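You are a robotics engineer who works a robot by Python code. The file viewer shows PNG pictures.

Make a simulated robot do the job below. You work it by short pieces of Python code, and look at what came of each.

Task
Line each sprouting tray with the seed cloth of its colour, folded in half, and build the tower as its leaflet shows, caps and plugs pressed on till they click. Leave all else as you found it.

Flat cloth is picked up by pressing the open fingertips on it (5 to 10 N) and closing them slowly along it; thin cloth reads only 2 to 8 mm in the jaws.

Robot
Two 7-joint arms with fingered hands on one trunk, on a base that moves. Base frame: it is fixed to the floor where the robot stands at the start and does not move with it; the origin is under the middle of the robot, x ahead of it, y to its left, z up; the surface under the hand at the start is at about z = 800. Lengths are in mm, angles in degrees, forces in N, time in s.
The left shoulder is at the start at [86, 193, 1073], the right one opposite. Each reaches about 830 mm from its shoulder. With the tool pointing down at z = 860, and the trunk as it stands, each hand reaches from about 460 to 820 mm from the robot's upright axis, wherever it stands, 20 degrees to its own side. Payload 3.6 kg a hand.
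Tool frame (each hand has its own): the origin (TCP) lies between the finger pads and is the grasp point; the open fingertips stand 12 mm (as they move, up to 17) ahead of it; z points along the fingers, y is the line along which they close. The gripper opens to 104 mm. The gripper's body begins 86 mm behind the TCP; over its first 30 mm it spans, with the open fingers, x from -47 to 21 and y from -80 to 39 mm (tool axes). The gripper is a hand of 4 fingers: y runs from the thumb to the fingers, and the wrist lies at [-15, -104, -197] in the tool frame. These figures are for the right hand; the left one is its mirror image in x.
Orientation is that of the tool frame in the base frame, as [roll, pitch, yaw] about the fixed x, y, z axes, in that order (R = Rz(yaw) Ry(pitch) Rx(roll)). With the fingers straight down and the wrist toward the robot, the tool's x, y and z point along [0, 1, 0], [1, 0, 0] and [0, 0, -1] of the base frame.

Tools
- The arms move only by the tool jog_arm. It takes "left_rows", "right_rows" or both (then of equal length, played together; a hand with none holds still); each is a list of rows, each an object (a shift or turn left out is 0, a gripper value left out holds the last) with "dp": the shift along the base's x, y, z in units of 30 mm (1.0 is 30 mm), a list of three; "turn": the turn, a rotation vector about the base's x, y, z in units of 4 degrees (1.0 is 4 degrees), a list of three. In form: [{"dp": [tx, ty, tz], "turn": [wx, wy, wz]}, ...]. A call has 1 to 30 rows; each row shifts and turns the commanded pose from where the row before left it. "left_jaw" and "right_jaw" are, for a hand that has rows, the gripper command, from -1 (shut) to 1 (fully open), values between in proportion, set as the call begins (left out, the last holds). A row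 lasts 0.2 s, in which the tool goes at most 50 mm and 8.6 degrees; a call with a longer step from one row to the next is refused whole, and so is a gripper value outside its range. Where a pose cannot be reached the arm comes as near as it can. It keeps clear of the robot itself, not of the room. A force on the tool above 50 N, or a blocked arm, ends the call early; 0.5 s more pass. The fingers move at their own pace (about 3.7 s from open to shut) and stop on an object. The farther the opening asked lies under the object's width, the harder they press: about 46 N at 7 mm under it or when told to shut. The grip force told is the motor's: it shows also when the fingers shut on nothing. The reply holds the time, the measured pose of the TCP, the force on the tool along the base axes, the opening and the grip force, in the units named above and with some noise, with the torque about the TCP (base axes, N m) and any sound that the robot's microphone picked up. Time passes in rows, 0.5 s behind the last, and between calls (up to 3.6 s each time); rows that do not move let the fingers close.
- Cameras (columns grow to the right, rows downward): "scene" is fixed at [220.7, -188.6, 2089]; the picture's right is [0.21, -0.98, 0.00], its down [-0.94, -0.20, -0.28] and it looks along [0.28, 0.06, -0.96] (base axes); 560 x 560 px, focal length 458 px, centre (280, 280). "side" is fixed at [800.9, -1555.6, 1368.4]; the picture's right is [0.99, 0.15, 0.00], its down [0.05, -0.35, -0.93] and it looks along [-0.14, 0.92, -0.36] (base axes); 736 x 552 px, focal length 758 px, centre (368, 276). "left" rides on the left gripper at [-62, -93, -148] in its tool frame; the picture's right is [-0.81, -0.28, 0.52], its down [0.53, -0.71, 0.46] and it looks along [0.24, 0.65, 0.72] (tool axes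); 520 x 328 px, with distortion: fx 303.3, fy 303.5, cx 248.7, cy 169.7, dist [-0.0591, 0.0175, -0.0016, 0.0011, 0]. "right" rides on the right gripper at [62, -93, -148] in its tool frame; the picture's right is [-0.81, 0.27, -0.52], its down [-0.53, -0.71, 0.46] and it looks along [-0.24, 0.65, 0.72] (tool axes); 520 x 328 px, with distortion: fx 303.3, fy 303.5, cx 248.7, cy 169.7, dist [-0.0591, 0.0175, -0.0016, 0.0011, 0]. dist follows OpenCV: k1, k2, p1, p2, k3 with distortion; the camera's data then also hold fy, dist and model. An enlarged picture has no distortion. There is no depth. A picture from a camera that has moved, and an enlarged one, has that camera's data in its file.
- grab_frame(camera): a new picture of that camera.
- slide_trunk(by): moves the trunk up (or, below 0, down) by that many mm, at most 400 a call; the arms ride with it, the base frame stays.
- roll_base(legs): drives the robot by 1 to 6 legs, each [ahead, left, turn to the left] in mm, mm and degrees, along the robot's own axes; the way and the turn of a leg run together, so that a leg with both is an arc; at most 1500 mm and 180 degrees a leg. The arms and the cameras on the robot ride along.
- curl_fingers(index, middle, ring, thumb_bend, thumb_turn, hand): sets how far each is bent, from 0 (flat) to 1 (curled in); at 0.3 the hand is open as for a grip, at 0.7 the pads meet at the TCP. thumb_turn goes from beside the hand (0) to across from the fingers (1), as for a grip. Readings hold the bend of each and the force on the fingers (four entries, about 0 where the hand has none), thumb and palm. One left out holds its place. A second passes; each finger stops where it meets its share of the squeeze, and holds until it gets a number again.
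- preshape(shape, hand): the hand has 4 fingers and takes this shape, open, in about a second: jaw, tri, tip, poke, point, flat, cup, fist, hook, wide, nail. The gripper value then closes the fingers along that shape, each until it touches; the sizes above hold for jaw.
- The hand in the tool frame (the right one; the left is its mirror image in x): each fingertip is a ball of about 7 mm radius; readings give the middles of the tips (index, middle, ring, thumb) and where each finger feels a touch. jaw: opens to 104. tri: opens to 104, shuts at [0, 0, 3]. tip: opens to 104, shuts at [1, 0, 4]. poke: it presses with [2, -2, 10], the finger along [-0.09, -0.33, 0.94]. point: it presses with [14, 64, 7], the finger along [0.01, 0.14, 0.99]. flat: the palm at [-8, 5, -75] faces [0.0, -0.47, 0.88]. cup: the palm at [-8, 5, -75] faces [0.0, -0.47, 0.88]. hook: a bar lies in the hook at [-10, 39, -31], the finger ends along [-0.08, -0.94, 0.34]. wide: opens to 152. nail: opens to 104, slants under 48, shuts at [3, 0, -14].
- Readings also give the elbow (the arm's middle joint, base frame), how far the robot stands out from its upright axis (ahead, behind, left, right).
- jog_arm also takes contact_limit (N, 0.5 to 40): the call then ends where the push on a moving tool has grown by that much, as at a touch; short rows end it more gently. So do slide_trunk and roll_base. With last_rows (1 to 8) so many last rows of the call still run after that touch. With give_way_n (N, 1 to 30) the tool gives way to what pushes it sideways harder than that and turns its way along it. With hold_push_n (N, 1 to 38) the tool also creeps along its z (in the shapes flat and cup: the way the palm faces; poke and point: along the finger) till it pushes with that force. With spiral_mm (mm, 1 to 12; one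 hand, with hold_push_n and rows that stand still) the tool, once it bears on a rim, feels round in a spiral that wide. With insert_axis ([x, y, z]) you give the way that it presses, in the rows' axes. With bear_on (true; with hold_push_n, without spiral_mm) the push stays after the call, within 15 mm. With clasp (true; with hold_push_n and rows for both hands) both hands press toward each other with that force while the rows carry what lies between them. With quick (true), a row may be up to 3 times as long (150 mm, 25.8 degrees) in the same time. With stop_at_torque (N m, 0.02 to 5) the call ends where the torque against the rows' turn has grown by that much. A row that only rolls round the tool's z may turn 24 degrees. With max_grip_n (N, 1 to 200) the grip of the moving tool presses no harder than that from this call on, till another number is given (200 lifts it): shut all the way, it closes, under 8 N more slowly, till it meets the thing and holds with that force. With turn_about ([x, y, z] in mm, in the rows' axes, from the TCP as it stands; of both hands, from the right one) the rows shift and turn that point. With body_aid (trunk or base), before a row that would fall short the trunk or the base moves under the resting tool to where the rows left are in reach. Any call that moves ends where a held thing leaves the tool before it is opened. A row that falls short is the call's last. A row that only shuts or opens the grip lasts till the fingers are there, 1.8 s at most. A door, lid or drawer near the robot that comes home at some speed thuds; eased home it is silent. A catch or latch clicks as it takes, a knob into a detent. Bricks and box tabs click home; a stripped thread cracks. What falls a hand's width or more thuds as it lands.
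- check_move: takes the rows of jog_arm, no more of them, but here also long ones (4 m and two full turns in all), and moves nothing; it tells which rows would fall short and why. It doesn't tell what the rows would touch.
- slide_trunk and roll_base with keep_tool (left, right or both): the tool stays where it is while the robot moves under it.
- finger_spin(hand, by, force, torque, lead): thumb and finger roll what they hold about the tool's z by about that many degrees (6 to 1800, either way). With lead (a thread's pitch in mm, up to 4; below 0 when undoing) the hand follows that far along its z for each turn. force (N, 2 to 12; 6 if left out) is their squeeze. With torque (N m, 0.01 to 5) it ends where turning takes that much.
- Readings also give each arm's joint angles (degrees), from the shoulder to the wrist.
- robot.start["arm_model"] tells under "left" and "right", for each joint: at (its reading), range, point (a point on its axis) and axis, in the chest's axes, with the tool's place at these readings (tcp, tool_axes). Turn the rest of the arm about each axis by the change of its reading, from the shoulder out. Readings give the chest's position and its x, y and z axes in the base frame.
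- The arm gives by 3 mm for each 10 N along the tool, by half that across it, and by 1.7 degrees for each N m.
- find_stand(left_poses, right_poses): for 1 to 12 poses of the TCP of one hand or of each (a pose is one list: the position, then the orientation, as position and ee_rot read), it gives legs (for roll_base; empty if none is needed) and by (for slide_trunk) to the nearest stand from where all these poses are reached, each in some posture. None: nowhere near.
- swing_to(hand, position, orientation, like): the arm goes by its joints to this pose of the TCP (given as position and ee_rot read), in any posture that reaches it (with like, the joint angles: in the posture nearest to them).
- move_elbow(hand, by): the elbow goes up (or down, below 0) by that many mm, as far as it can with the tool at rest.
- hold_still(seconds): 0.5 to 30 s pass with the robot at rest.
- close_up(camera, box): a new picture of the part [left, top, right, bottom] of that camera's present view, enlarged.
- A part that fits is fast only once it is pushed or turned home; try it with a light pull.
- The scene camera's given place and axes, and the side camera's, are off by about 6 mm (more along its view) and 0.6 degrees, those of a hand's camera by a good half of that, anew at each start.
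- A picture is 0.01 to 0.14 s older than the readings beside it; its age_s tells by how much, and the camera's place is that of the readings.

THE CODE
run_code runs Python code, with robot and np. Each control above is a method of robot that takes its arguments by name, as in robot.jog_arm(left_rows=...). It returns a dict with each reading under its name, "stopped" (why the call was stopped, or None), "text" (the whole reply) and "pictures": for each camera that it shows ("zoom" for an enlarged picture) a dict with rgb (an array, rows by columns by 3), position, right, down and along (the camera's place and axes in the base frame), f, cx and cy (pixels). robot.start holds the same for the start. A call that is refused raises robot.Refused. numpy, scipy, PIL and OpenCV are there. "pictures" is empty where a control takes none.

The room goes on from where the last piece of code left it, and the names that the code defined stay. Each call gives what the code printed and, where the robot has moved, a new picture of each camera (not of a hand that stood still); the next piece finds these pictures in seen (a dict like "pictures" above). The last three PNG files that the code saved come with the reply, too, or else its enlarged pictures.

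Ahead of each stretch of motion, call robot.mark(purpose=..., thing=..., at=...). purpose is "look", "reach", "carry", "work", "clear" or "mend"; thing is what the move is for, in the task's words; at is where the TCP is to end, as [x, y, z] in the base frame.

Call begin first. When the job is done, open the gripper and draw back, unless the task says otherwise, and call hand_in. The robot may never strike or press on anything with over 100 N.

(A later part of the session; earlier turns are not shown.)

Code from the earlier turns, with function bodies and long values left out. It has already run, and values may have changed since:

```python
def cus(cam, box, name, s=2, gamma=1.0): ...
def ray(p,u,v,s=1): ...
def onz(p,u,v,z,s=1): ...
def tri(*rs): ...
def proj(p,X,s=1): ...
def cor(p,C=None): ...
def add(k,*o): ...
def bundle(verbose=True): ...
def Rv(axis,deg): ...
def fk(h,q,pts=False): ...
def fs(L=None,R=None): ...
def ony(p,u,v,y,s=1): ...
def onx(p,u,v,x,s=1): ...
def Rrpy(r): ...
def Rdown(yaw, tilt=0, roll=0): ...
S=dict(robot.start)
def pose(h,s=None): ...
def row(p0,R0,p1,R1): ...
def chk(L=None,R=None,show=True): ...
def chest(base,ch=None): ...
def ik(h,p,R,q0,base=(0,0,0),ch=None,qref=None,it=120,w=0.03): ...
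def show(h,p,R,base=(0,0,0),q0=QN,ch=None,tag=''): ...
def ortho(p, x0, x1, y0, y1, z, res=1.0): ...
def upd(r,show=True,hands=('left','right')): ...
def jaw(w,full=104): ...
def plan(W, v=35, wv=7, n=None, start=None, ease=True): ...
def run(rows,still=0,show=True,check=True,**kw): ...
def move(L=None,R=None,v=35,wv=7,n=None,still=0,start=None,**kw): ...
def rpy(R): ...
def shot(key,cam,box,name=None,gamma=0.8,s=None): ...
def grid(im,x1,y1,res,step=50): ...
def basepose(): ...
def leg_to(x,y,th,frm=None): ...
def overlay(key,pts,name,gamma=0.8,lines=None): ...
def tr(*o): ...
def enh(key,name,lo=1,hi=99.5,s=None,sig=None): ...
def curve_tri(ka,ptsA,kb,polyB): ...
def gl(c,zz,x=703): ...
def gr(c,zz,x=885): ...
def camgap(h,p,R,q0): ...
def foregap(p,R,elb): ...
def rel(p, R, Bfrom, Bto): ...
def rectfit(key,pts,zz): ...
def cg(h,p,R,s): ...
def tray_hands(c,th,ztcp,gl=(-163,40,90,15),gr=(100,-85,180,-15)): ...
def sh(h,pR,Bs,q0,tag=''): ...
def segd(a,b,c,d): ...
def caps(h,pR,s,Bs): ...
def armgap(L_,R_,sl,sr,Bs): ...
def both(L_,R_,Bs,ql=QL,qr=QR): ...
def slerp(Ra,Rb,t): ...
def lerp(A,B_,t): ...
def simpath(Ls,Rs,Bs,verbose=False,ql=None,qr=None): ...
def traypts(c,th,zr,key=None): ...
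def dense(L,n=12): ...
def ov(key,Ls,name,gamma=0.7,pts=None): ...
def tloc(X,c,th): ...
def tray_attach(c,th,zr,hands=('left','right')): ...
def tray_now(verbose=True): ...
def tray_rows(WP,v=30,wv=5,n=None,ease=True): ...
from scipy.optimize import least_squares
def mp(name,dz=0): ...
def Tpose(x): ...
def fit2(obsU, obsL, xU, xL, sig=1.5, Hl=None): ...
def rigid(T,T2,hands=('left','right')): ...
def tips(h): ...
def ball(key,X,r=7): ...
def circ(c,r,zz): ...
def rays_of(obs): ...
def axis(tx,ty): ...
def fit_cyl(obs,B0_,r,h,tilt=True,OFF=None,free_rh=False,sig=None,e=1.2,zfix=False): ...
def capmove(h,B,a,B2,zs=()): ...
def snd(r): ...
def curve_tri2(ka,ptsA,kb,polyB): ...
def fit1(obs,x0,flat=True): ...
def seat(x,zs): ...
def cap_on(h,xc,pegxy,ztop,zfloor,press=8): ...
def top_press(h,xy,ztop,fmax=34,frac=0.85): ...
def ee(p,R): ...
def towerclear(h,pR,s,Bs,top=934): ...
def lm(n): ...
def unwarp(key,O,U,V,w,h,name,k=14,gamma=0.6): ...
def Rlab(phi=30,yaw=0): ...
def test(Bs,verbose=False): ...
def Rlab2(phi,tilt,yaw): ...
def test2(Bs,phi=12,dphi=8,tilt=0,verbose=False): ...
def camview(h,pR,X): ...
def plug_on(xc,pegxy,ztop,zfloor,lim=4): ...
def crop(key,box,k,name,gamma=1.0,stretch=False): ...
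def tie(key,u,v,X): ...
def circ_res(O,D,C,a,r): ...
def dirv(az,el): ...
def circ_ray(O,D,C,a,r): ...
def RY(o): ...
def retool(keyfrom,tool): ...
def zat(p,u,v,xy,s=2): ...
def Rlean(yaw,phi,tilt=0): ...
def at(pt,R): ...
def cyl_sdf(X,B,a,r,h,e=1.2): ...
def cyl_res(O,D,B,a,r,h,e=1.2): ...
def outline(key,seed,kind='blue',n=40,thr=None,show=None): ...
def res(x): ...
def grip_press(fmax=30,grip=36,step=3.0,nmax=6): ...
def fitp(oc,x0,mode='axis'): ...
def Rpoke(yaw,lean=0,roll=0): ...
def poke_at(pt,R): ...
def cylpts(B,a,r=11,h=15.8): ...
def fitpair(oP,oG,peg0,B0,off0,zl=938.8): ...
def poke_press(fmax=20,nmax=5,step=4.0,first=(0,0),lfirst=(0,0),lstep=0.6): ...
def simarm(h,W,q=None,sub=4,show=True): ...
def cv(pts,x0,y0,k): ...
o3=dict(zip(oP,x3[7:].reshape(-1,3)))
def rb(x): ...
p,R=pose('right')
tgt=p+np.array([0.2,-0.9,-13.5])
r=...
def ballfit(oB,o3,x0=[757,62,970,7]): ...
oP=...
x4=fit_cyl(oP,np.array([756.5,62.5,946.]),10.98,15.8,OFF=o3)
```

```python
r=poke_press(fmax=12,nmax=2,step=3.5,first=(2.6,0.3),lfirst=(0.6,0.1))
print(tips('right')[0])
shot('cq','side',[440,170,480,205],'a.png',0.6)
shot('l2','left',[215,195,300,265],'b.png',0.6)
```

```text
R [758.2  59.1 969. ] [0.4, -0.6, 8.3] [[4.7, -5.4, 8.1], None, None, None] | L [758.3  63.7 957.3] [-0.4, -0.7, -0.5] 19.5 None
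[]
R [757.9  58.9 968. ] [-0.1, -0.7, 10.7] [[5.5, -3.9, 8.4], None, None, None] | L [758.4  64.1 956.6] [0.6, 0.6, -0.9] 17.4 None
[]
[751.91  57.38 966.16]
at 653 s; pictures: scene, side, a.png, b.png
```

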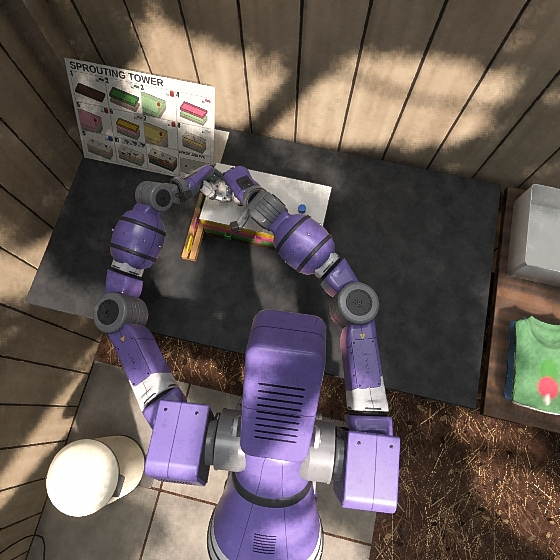

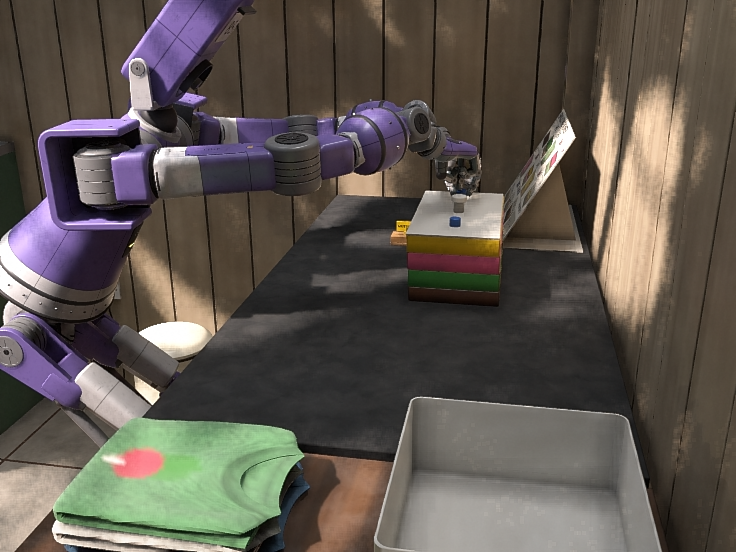

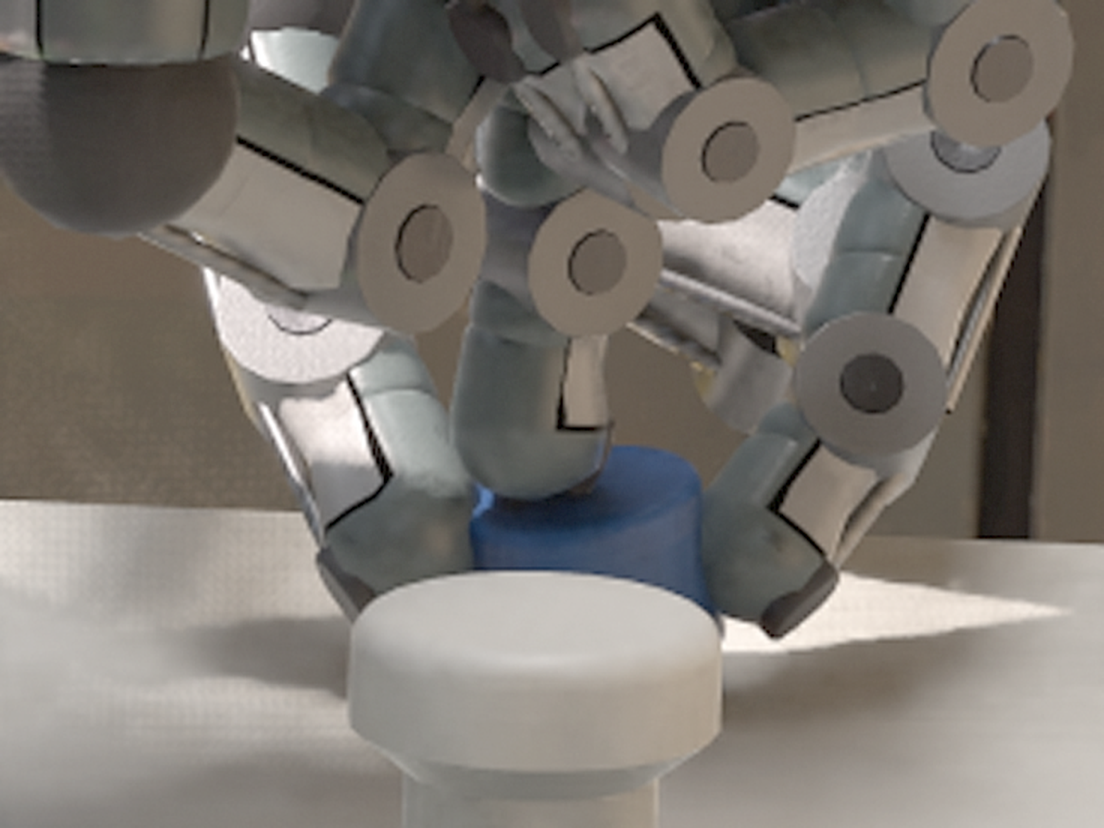

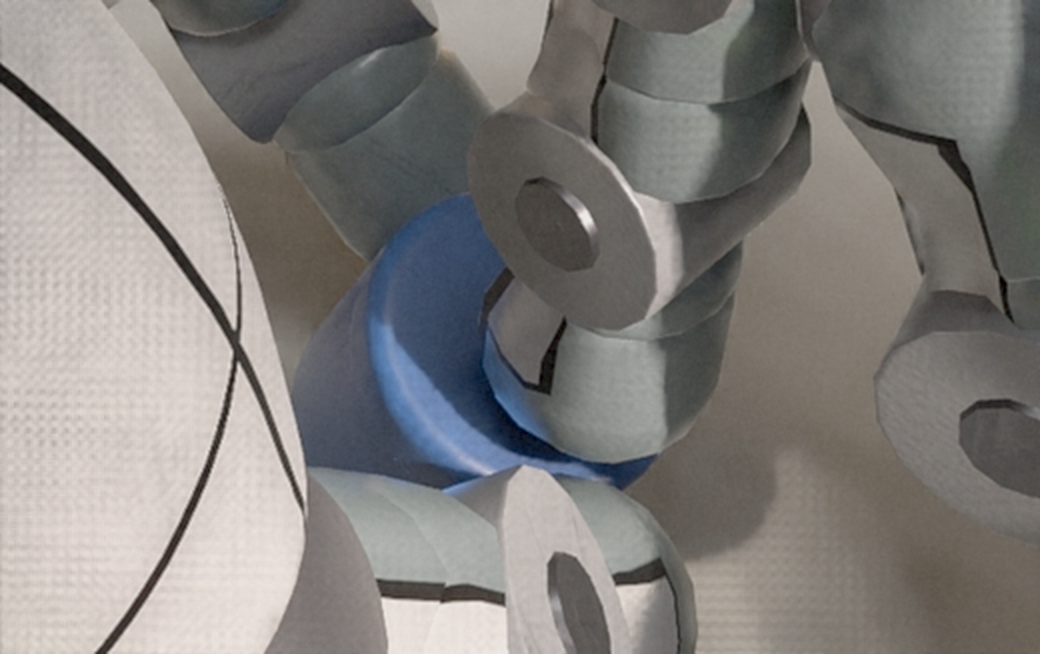

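```python
b=ballfit({'cq':[(450,425),(460,463),(488,490),(523,499),(562,492),(592,474)],'l2':[(495,397),(520,425),(570,452),(620,463),(665,450),(702,415),(719,375)]},o3)
oP={'cq':[(625,447),(660,449),(688,461),(701,485),(708,570),(720,620),(472,540),(474,565)],
'l2':[(468,194),(430,205),(395,235),(365,265),(325,320),(296,365),(656,457),(635,480)]}
x4=fit_cyl(oP,np.array([756.5,62.5,945.]),10.98,15.8,OFF=o3)
print(x4[:3]+axis(*x4[3:5])*15.8, S['right_bend'], pose('right'))
shot('r1','right',[185,205,275,285],'c.png',0.6)
shot('sc3','scene',[210,172,250,212],'b.png')
```

```text
ball [749.56  58.88 966.     7.5 ] 0.15 [751.91  57.38 966.16]
B [756.89  63.28 943.49] tilt [ -8.6 -10.4] r,h 10.97 15.8 rms 0.22 
[754.55  60.45 958.85] [0.73, 0.93, 0.95, 1.0, 1.0] (array([757.9,  58.9, 968. ]), array([[-0.65,  0.73,  0.2 ],
       [ 0.75,  0.59,  0.29],
       [ 0.09,  0.34, -0.94]]))
at 653 s; pictures: c.png, b.png
```

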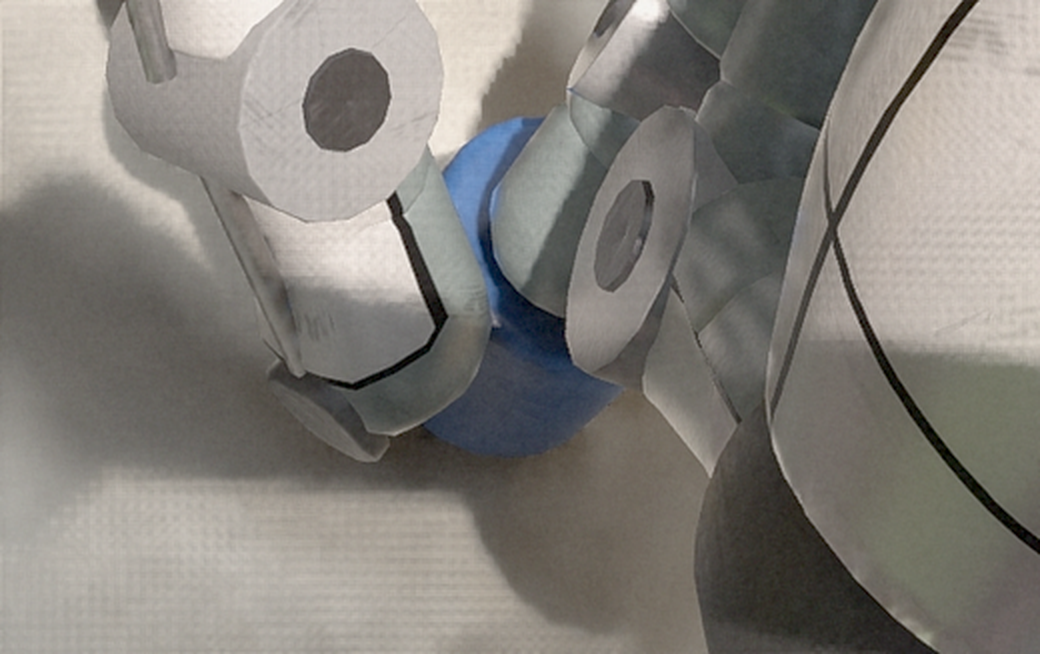

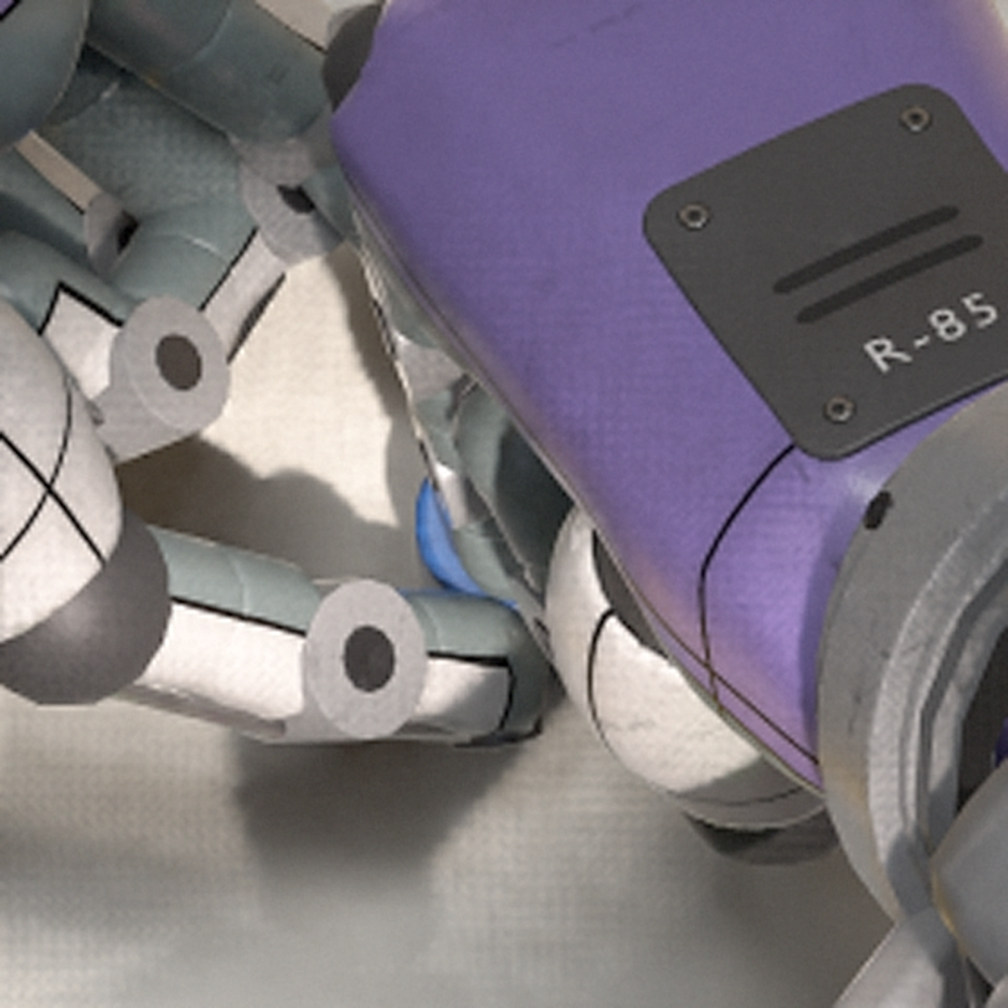

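```python
r=upd(robot.jog_arm(right_rows=[{'dp':[5.0/120,2.6/120,0.5/120]}]*4,left_rows=[{'dp':[0.8/120,0.8/120,-0.6/120]}]*4),show=False)
print('R',pose('right')[0],S['right_wrist_force'],r.get('right_touch'),'| L',pose('left')[0],S['left_wrist_force'],S['left_width'],r['stopped'],tips('right')[0]); snd(r)
shot('cq','side',[440,170,480,205],'a.png',0.6)
shot('l2','left',[215,195,300,265],'b.png',0.6)
```

```text
R [762.2  61.4 967.4] [-0.1, -1.0, 10.1] [[6.1, -8.1, 6.4], None, None, None] | L [758.9  64.5 956.2] [-0.5, 0.7, -1.2] 17.6 None [753.49  59.21 967.04]
[]
at 654 s; pictures: scene, right, side, a.png, b.png
```

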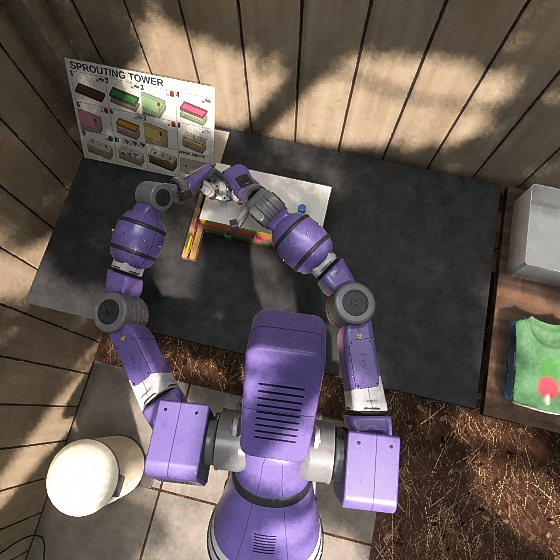

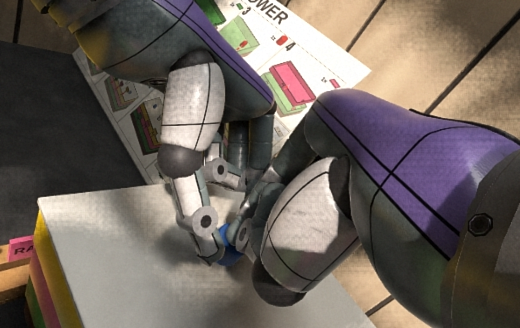

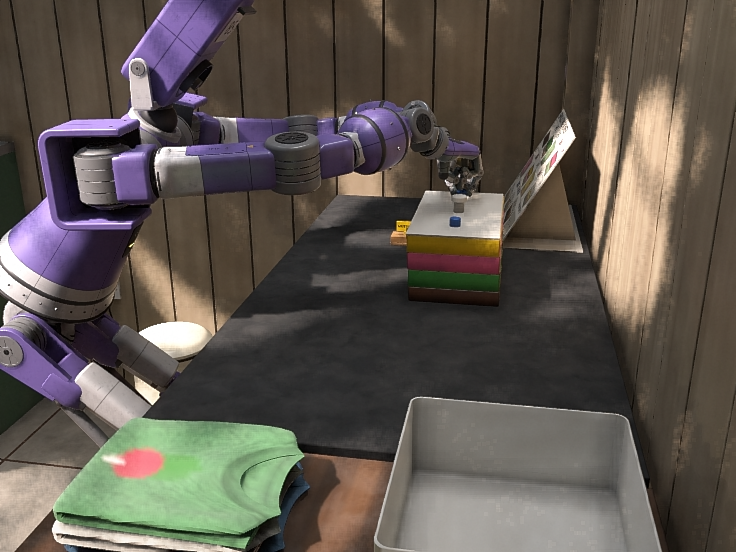

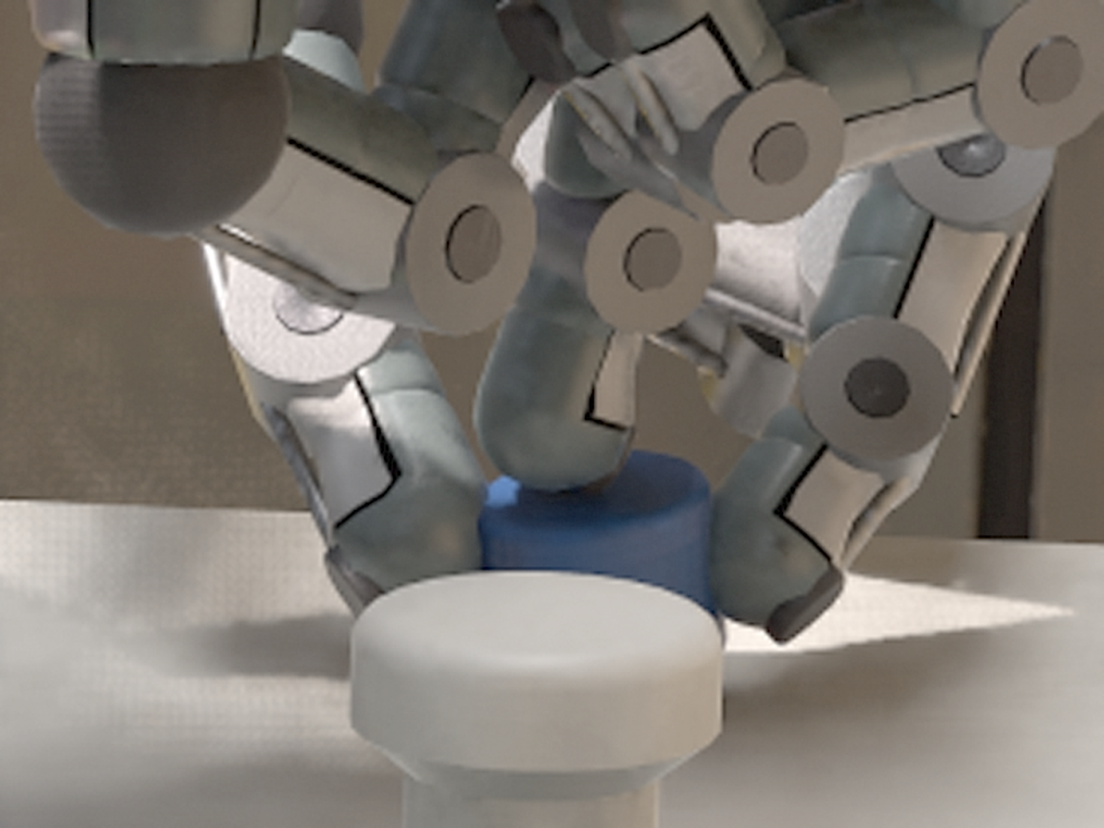

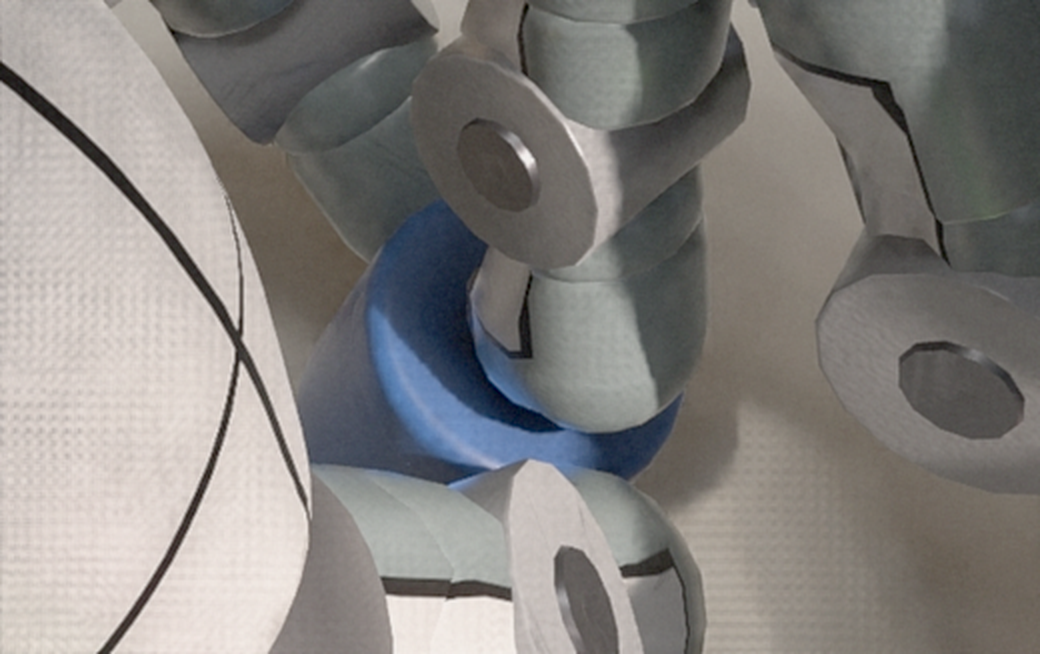

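```python
r=upd(robot.jog_arm(right_rows=[{'dp':[0,0,6.5/120]}]*4),show=False)
print('R',pose('right')[0],S['right_wrist_force'],r.get('right_touch'),'| L',pose('left')[0],S['left_wrist_force'],S['left_width'],r['stopped'],tips('right')[0]); snd(r)
shot('cq','side',[440,170,480,205],'a.png',0.6)
shot('l2','left',[215,195,300,265],'b.png',0.6)
```

```text
R [763.1  61.2 968.1] [-0.4, -1.2, 2.2] [[6.5, -7.3, 6.7], None, None, None] | L [759.8  64.8 956.2] [0.7, 0.7, -0.6] 17.6 None [754.1   58.82 967.23]
[]
at 655 s; pictures: scene, side, a.png, b.png
```

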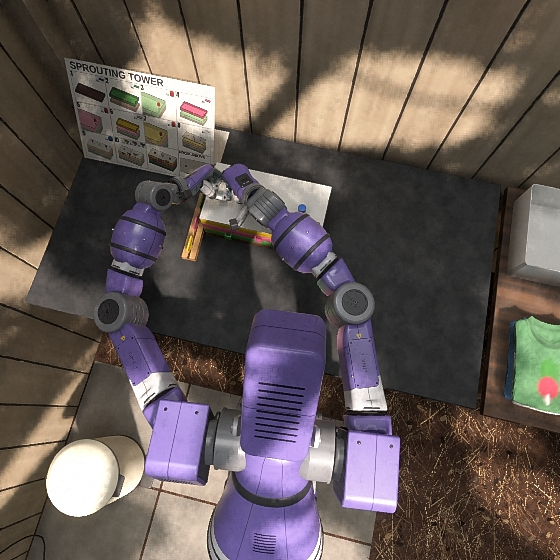

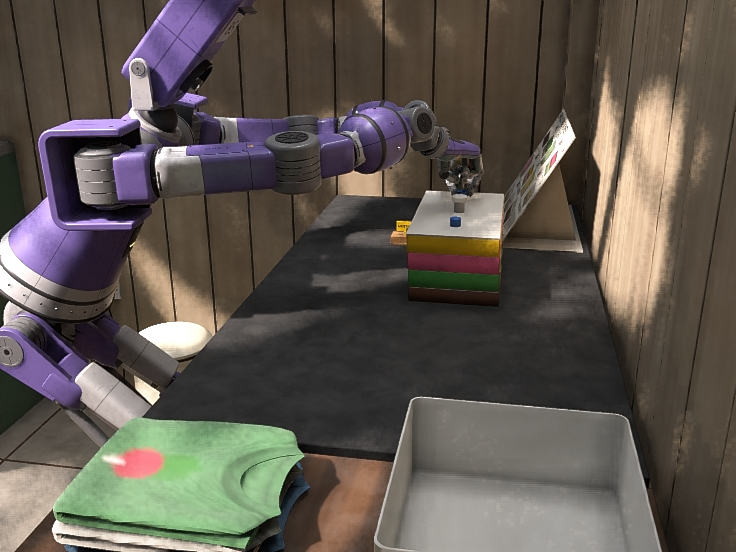

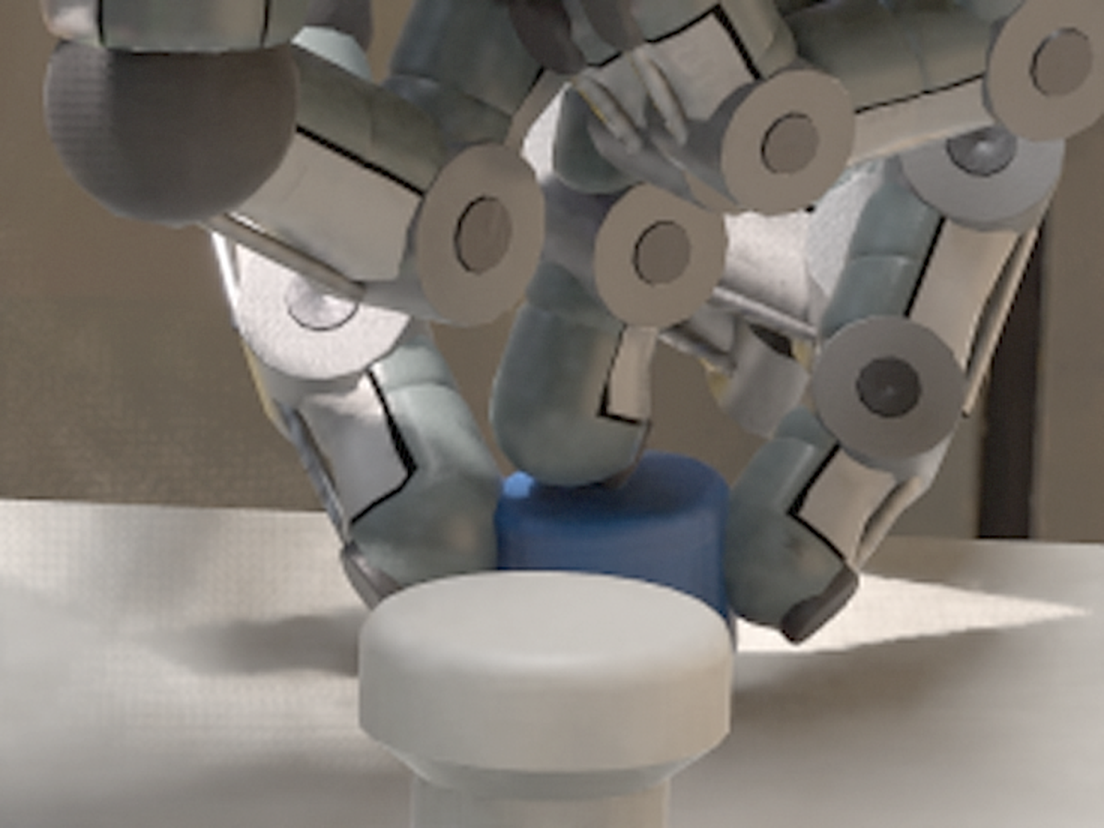

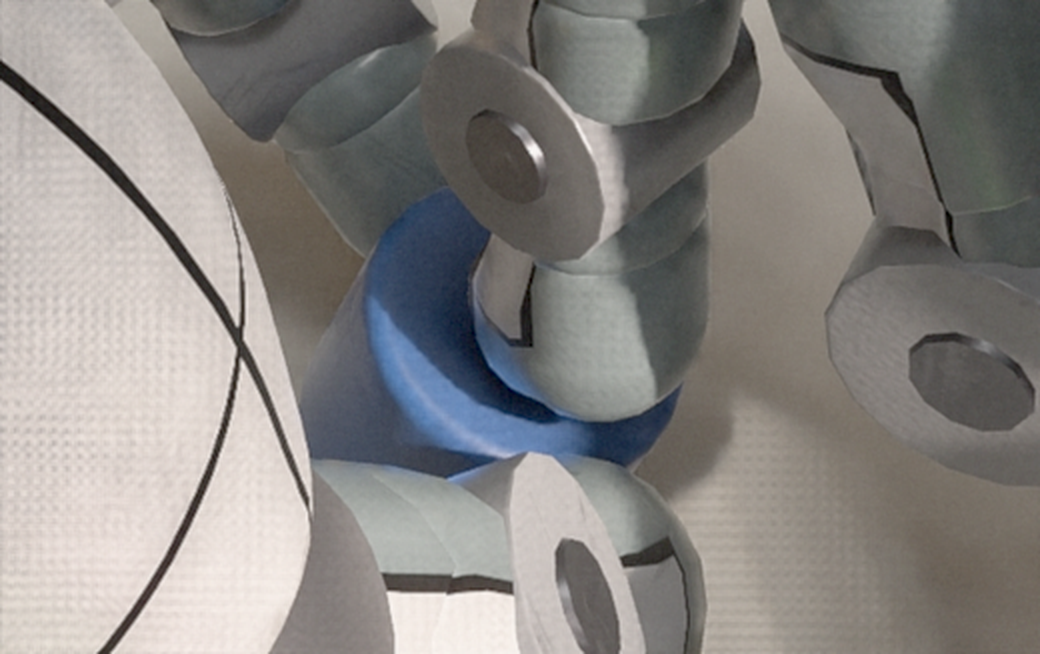

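```python
r=upd(robot.jog_arm(right_rows=[{'dp':[0,0,2.5/30]},{'dp':[0.5/30,0.5/30,2.5/30]},{'dp':[1/30,1/30,0]},{'dp':[0,0,0]}]),show=False)
print('R',pose('right')[0],S['right_wrist_force'],r.get('right_touch'),'| L',pose('left')[0],S['left_wrist_force'],S['left_width'],r['stopped'],tips('right')[0],S['right_bend']); snd(r)
shot('cq','side',[440,170,480,205],'a.png',0.6)
shot('l2','left',[215,195,300,265],'b.png',0.6)
shot('r1','right',[185,205,275,285],'c.png',0.6)
```

```text
R [765.6  62.5 971.8] [0.5, -0.9, -0.7] None | L [760.   64.8 956.1] [1.0, 0.2, -0.2] 17.8 None [764.09  65.86 969.4 ] [0.71, 0.93, 0.95, 1.0, 1.0]
[]
at 656 s; pictures: scene, right, side, a.png, b.png, c.png
```

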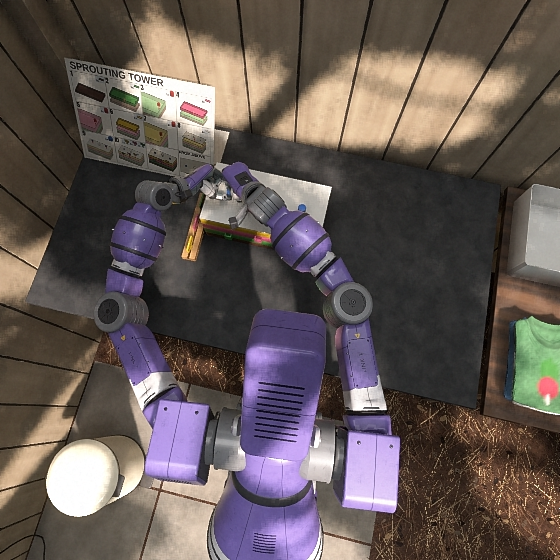

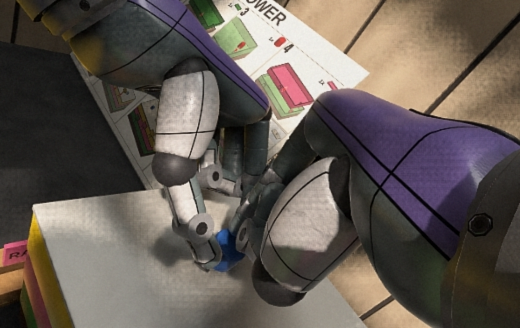

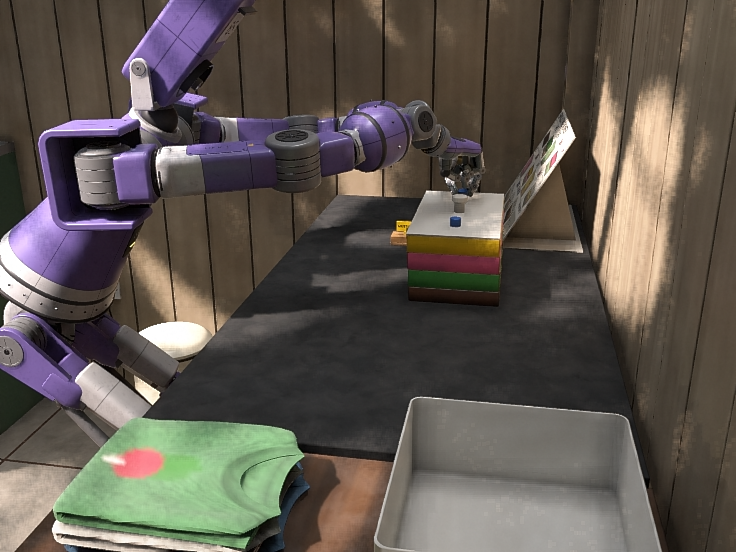

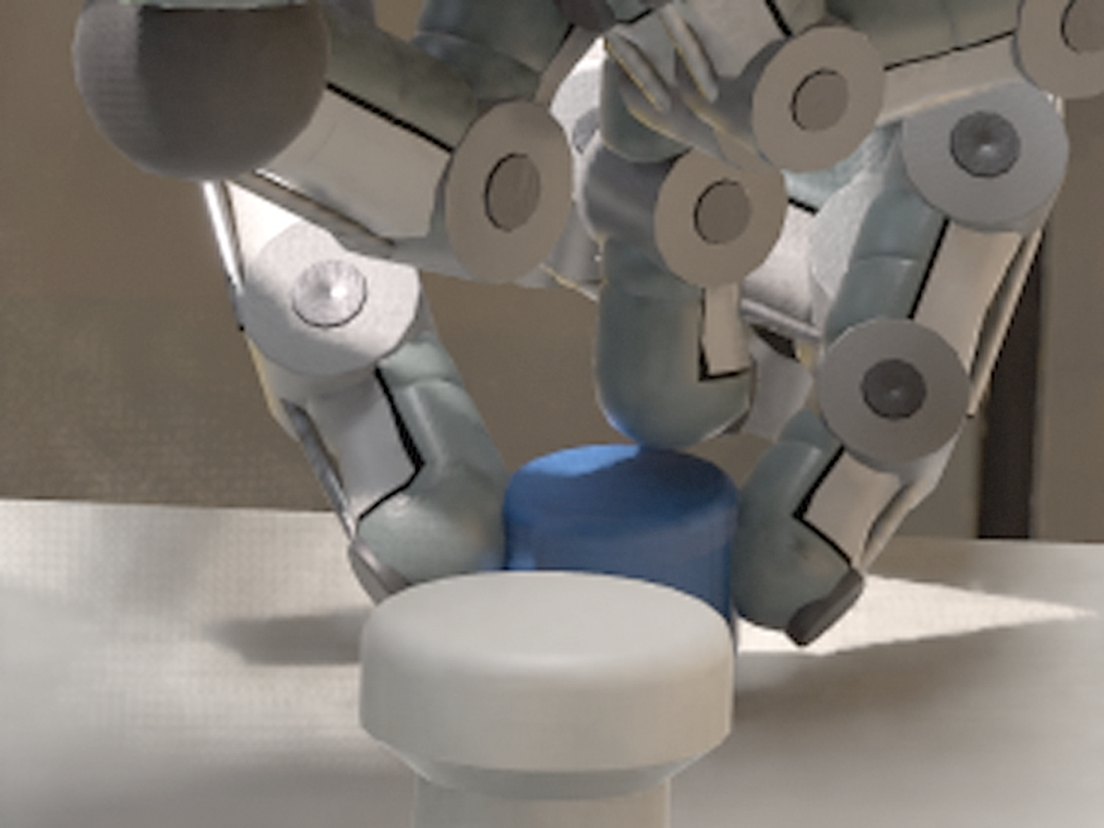

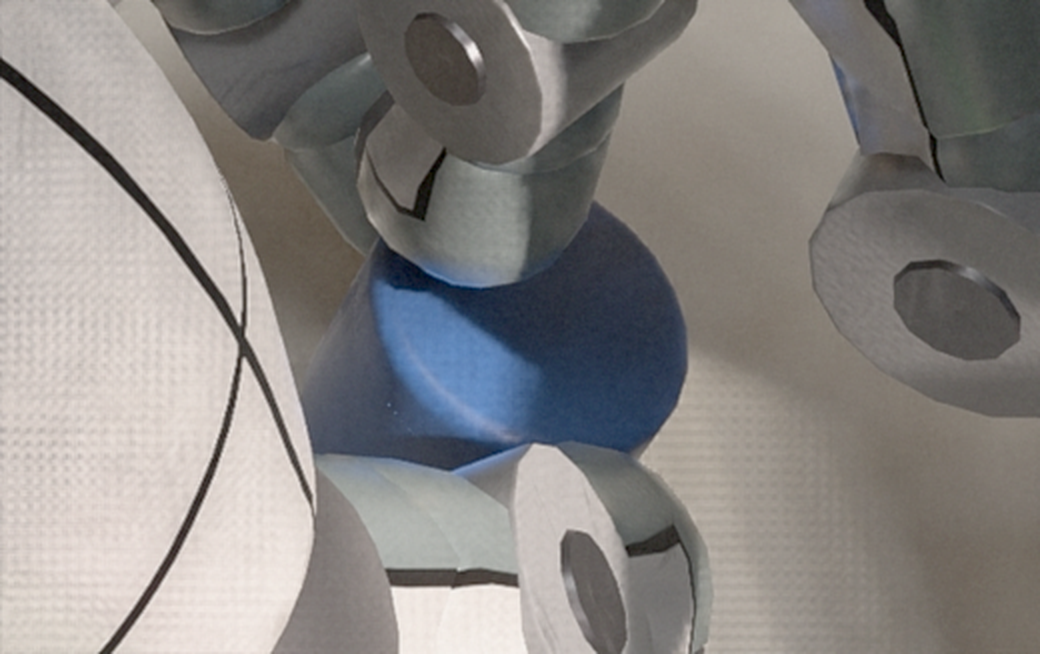

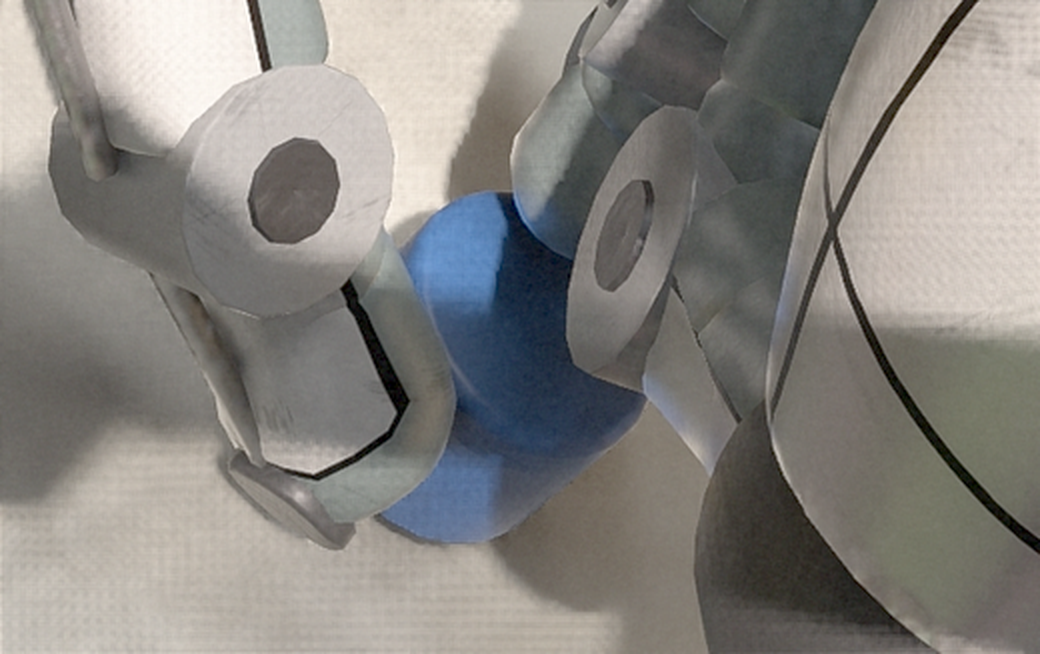

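```python
b=ballfit({'cq':[(595,370),(603,408),(630,438),(668,448),(705,441),(740,415)],'l2':[(372,220),(390,250),(440,277),(485,288),(530,279),(570,245),(588,210)]},o3)
oP={'cq':[(512,478),(540,456),(590,446),(690,453),(722,469),(738,495),(737,620),(737,650),(505,560)],
'l2':[(378,243),(355,285),(330,335),(305,390),(598,203),(640,240),(672,285),(688,350),(678,400),(645,450)],
'r1':[(402,255),(430,218),(465,197),(500,190),(645,400),(630,428),(560,490),(510,530),(475,544),(425,538),(380,517)]}
x4=fit_cyl(oP,np.array([757.5,63,944.]),10.98,15.8,OFF=o3,sig=0.7)
a4=axis(*x4[3:5]); print('top',x4[:3]+a4*15.8,'peg top centre ~',x4[:3]+a4*(948.9-x4[2])/a4[2])
```

```text
ball [762.17  65.92 969.41   7.43] 0.17 [764.09  65.86 969.4 ]
B [758.41  63.27 943.36] tilt [-1.2 -7.7] r,h 10.96 15.8 rms 0.18 {'cq': [0.1, -0.1, -0.4], 'l2': [0.0, 0.3, 0.1], 'r1': [-0.1, -0.2, 0.3]}
top [758.09  61.16 959.01] peg top centre ~ [758.29  62.52 948.9 ]
at 656 s; pictures: none, as the robot has not moved
```

```python
r=upd(robot.jog_arm(right_rows=[{'dp':[-0.8/30,-0.5/30,-2/30]}]+[{'dp':[0,0,-1.2/30]}]*3),show=False)
print('R',pose('right')[0],S['right_wrist_force'],r.get('right_touch'),'| L',pose('left')[0],S['left_wrist_force'],S['left_width'],r['stopped'],tips('right')[0],S['right_bend']); snd(r)
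shot('cq','side',[440,170,480,205],'a.png',0.6)
shot('l2','left',[215,195,300,265],'b.png',0.6)
```

```text
R [764.4  62.7 968.3] [0.3, -0.9, 3.0] [[1.5, 1.5, 9.6], None, None, None] | L [759.9  64.9 955.9] [1.9, 0.4, -0.3] 18.9 None [764.38  65.83 966.36] [0.71, 0.93, 0.95, 1.0, 1.0]
[]
at 657 s; pictures: scene, right, side, a.png, b.png
```

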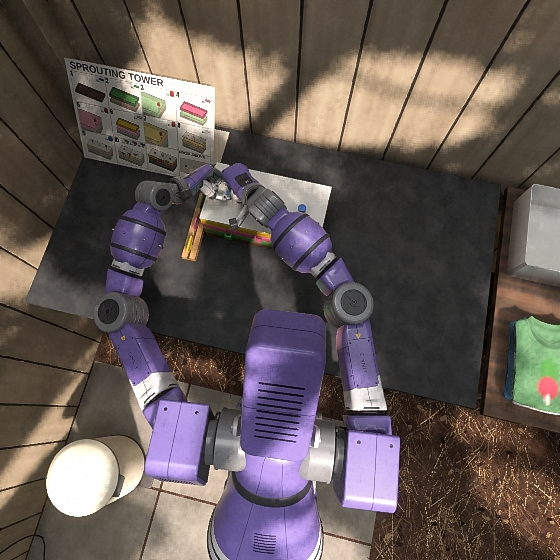

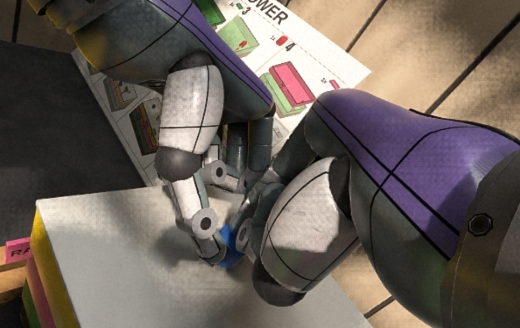

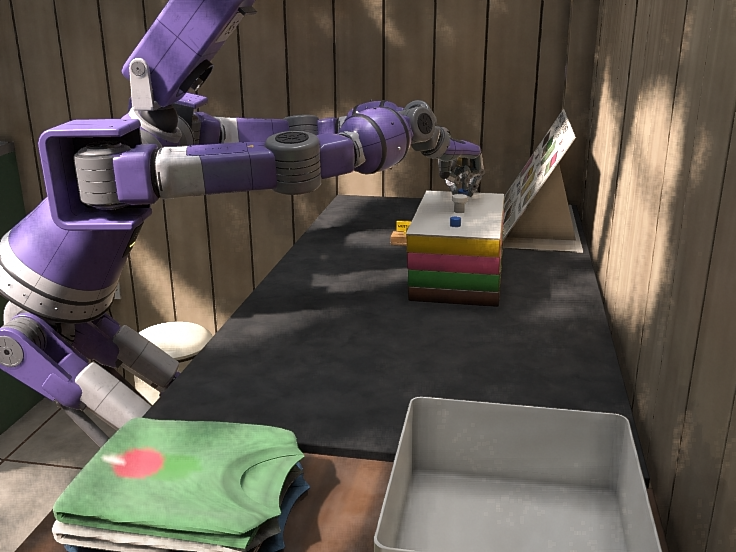

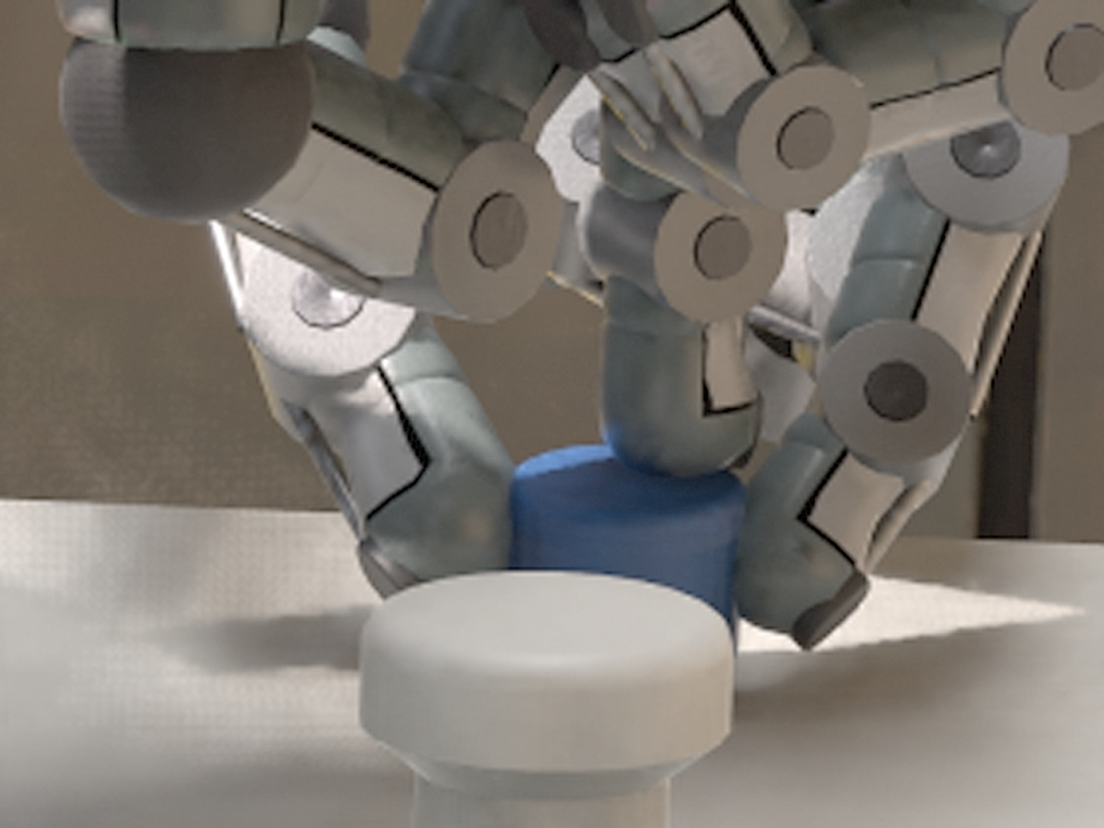

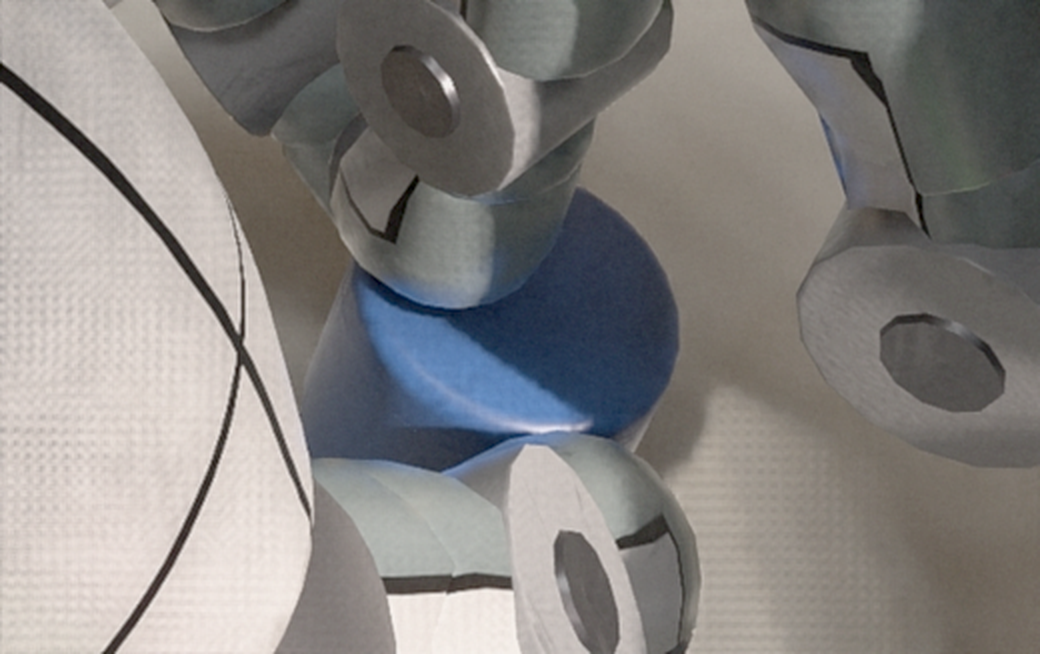

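```python
b=ballfit({'cq':[(602,405),(611,440),(640,466),(680,477),(718,469),(750,440)],'l2':[(342,235),(362,268),(410,297),(455,309),(500,299),(540,266),(560,228)]},o3)
oP={'cq':[(516,468),(545,451),(595,444),(738,479),(747,500),(738,610),(737,645),(509,565)],
'l2':[(356,268),(335,320),(305,390),(582,187),(625,220),(660,262),(679,330),(668,385),(640,440)]}
x4=fit_cyl(oP,np.array([758.3,63,944.]),10.98,15.8,OFF=o3,sig=0.5)
a4=axis(*x4[3:5]); print('top',x4[:3]+a4*15.8,'peg top centre ~',x4[:3]+a4*(948.9-x4[2])/a4[2])
```

```text
ball [762.83  67.24 966.48   7.55] 0.23 [764.38  65.83 966.36]
B [758.18  63.12 943.81] tilt [ 2.1 -4.9] r,h 10.97 15.8 rms 0.20 {'cq': [0.0, -0.1, -0.2], 'l2': [-0.0, 0.1, 0.2]}
top [758.75  61.76 959.54] peg top centre ~ [758.37  62.68 948.9 ]
at 657 s; pictures: none, as the robot has not moved
```

```python
r=upd(robot.jog_arm(right_rows=[{'dp':[0,0,3.5/30]},{'dp':[-1.2/30,-1.0/30,0.5/30]},{'dp':[-1.1/30,-0.9/30,0]},{'dp':[0,0,0]}]+[{'dp':[0,0,-1.5/30]}]*4),show=False)
print('R',pose('right')[0],S['right_wrist_force'],r.get('right_touch'),'| L',pose('left')[0],S['left_wrist_force'],S['left_width'],r['stopped'],tips('right')[0],S['right_bend']); snd(r)
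shot('cq','side',[440,170,480,205],'a.png',0.6)
shot('l2','left',[215,195,300,265],'b.png',0.6)
```

```text
R [761.9  60.4 968.6] [-0.1, -0.3, 6.4] [[1.1, 2.9, 10.3], None, None, None] | L [759.7  65.2 956.1] [2.7, 1.3, -0.1] 18.9 None [761.88  63.54 966.67] [0.71, 0.93, 0.95, 1.0, 1.0]
[]
at 659 s; pictures: scene, side, a.png, b.png
```

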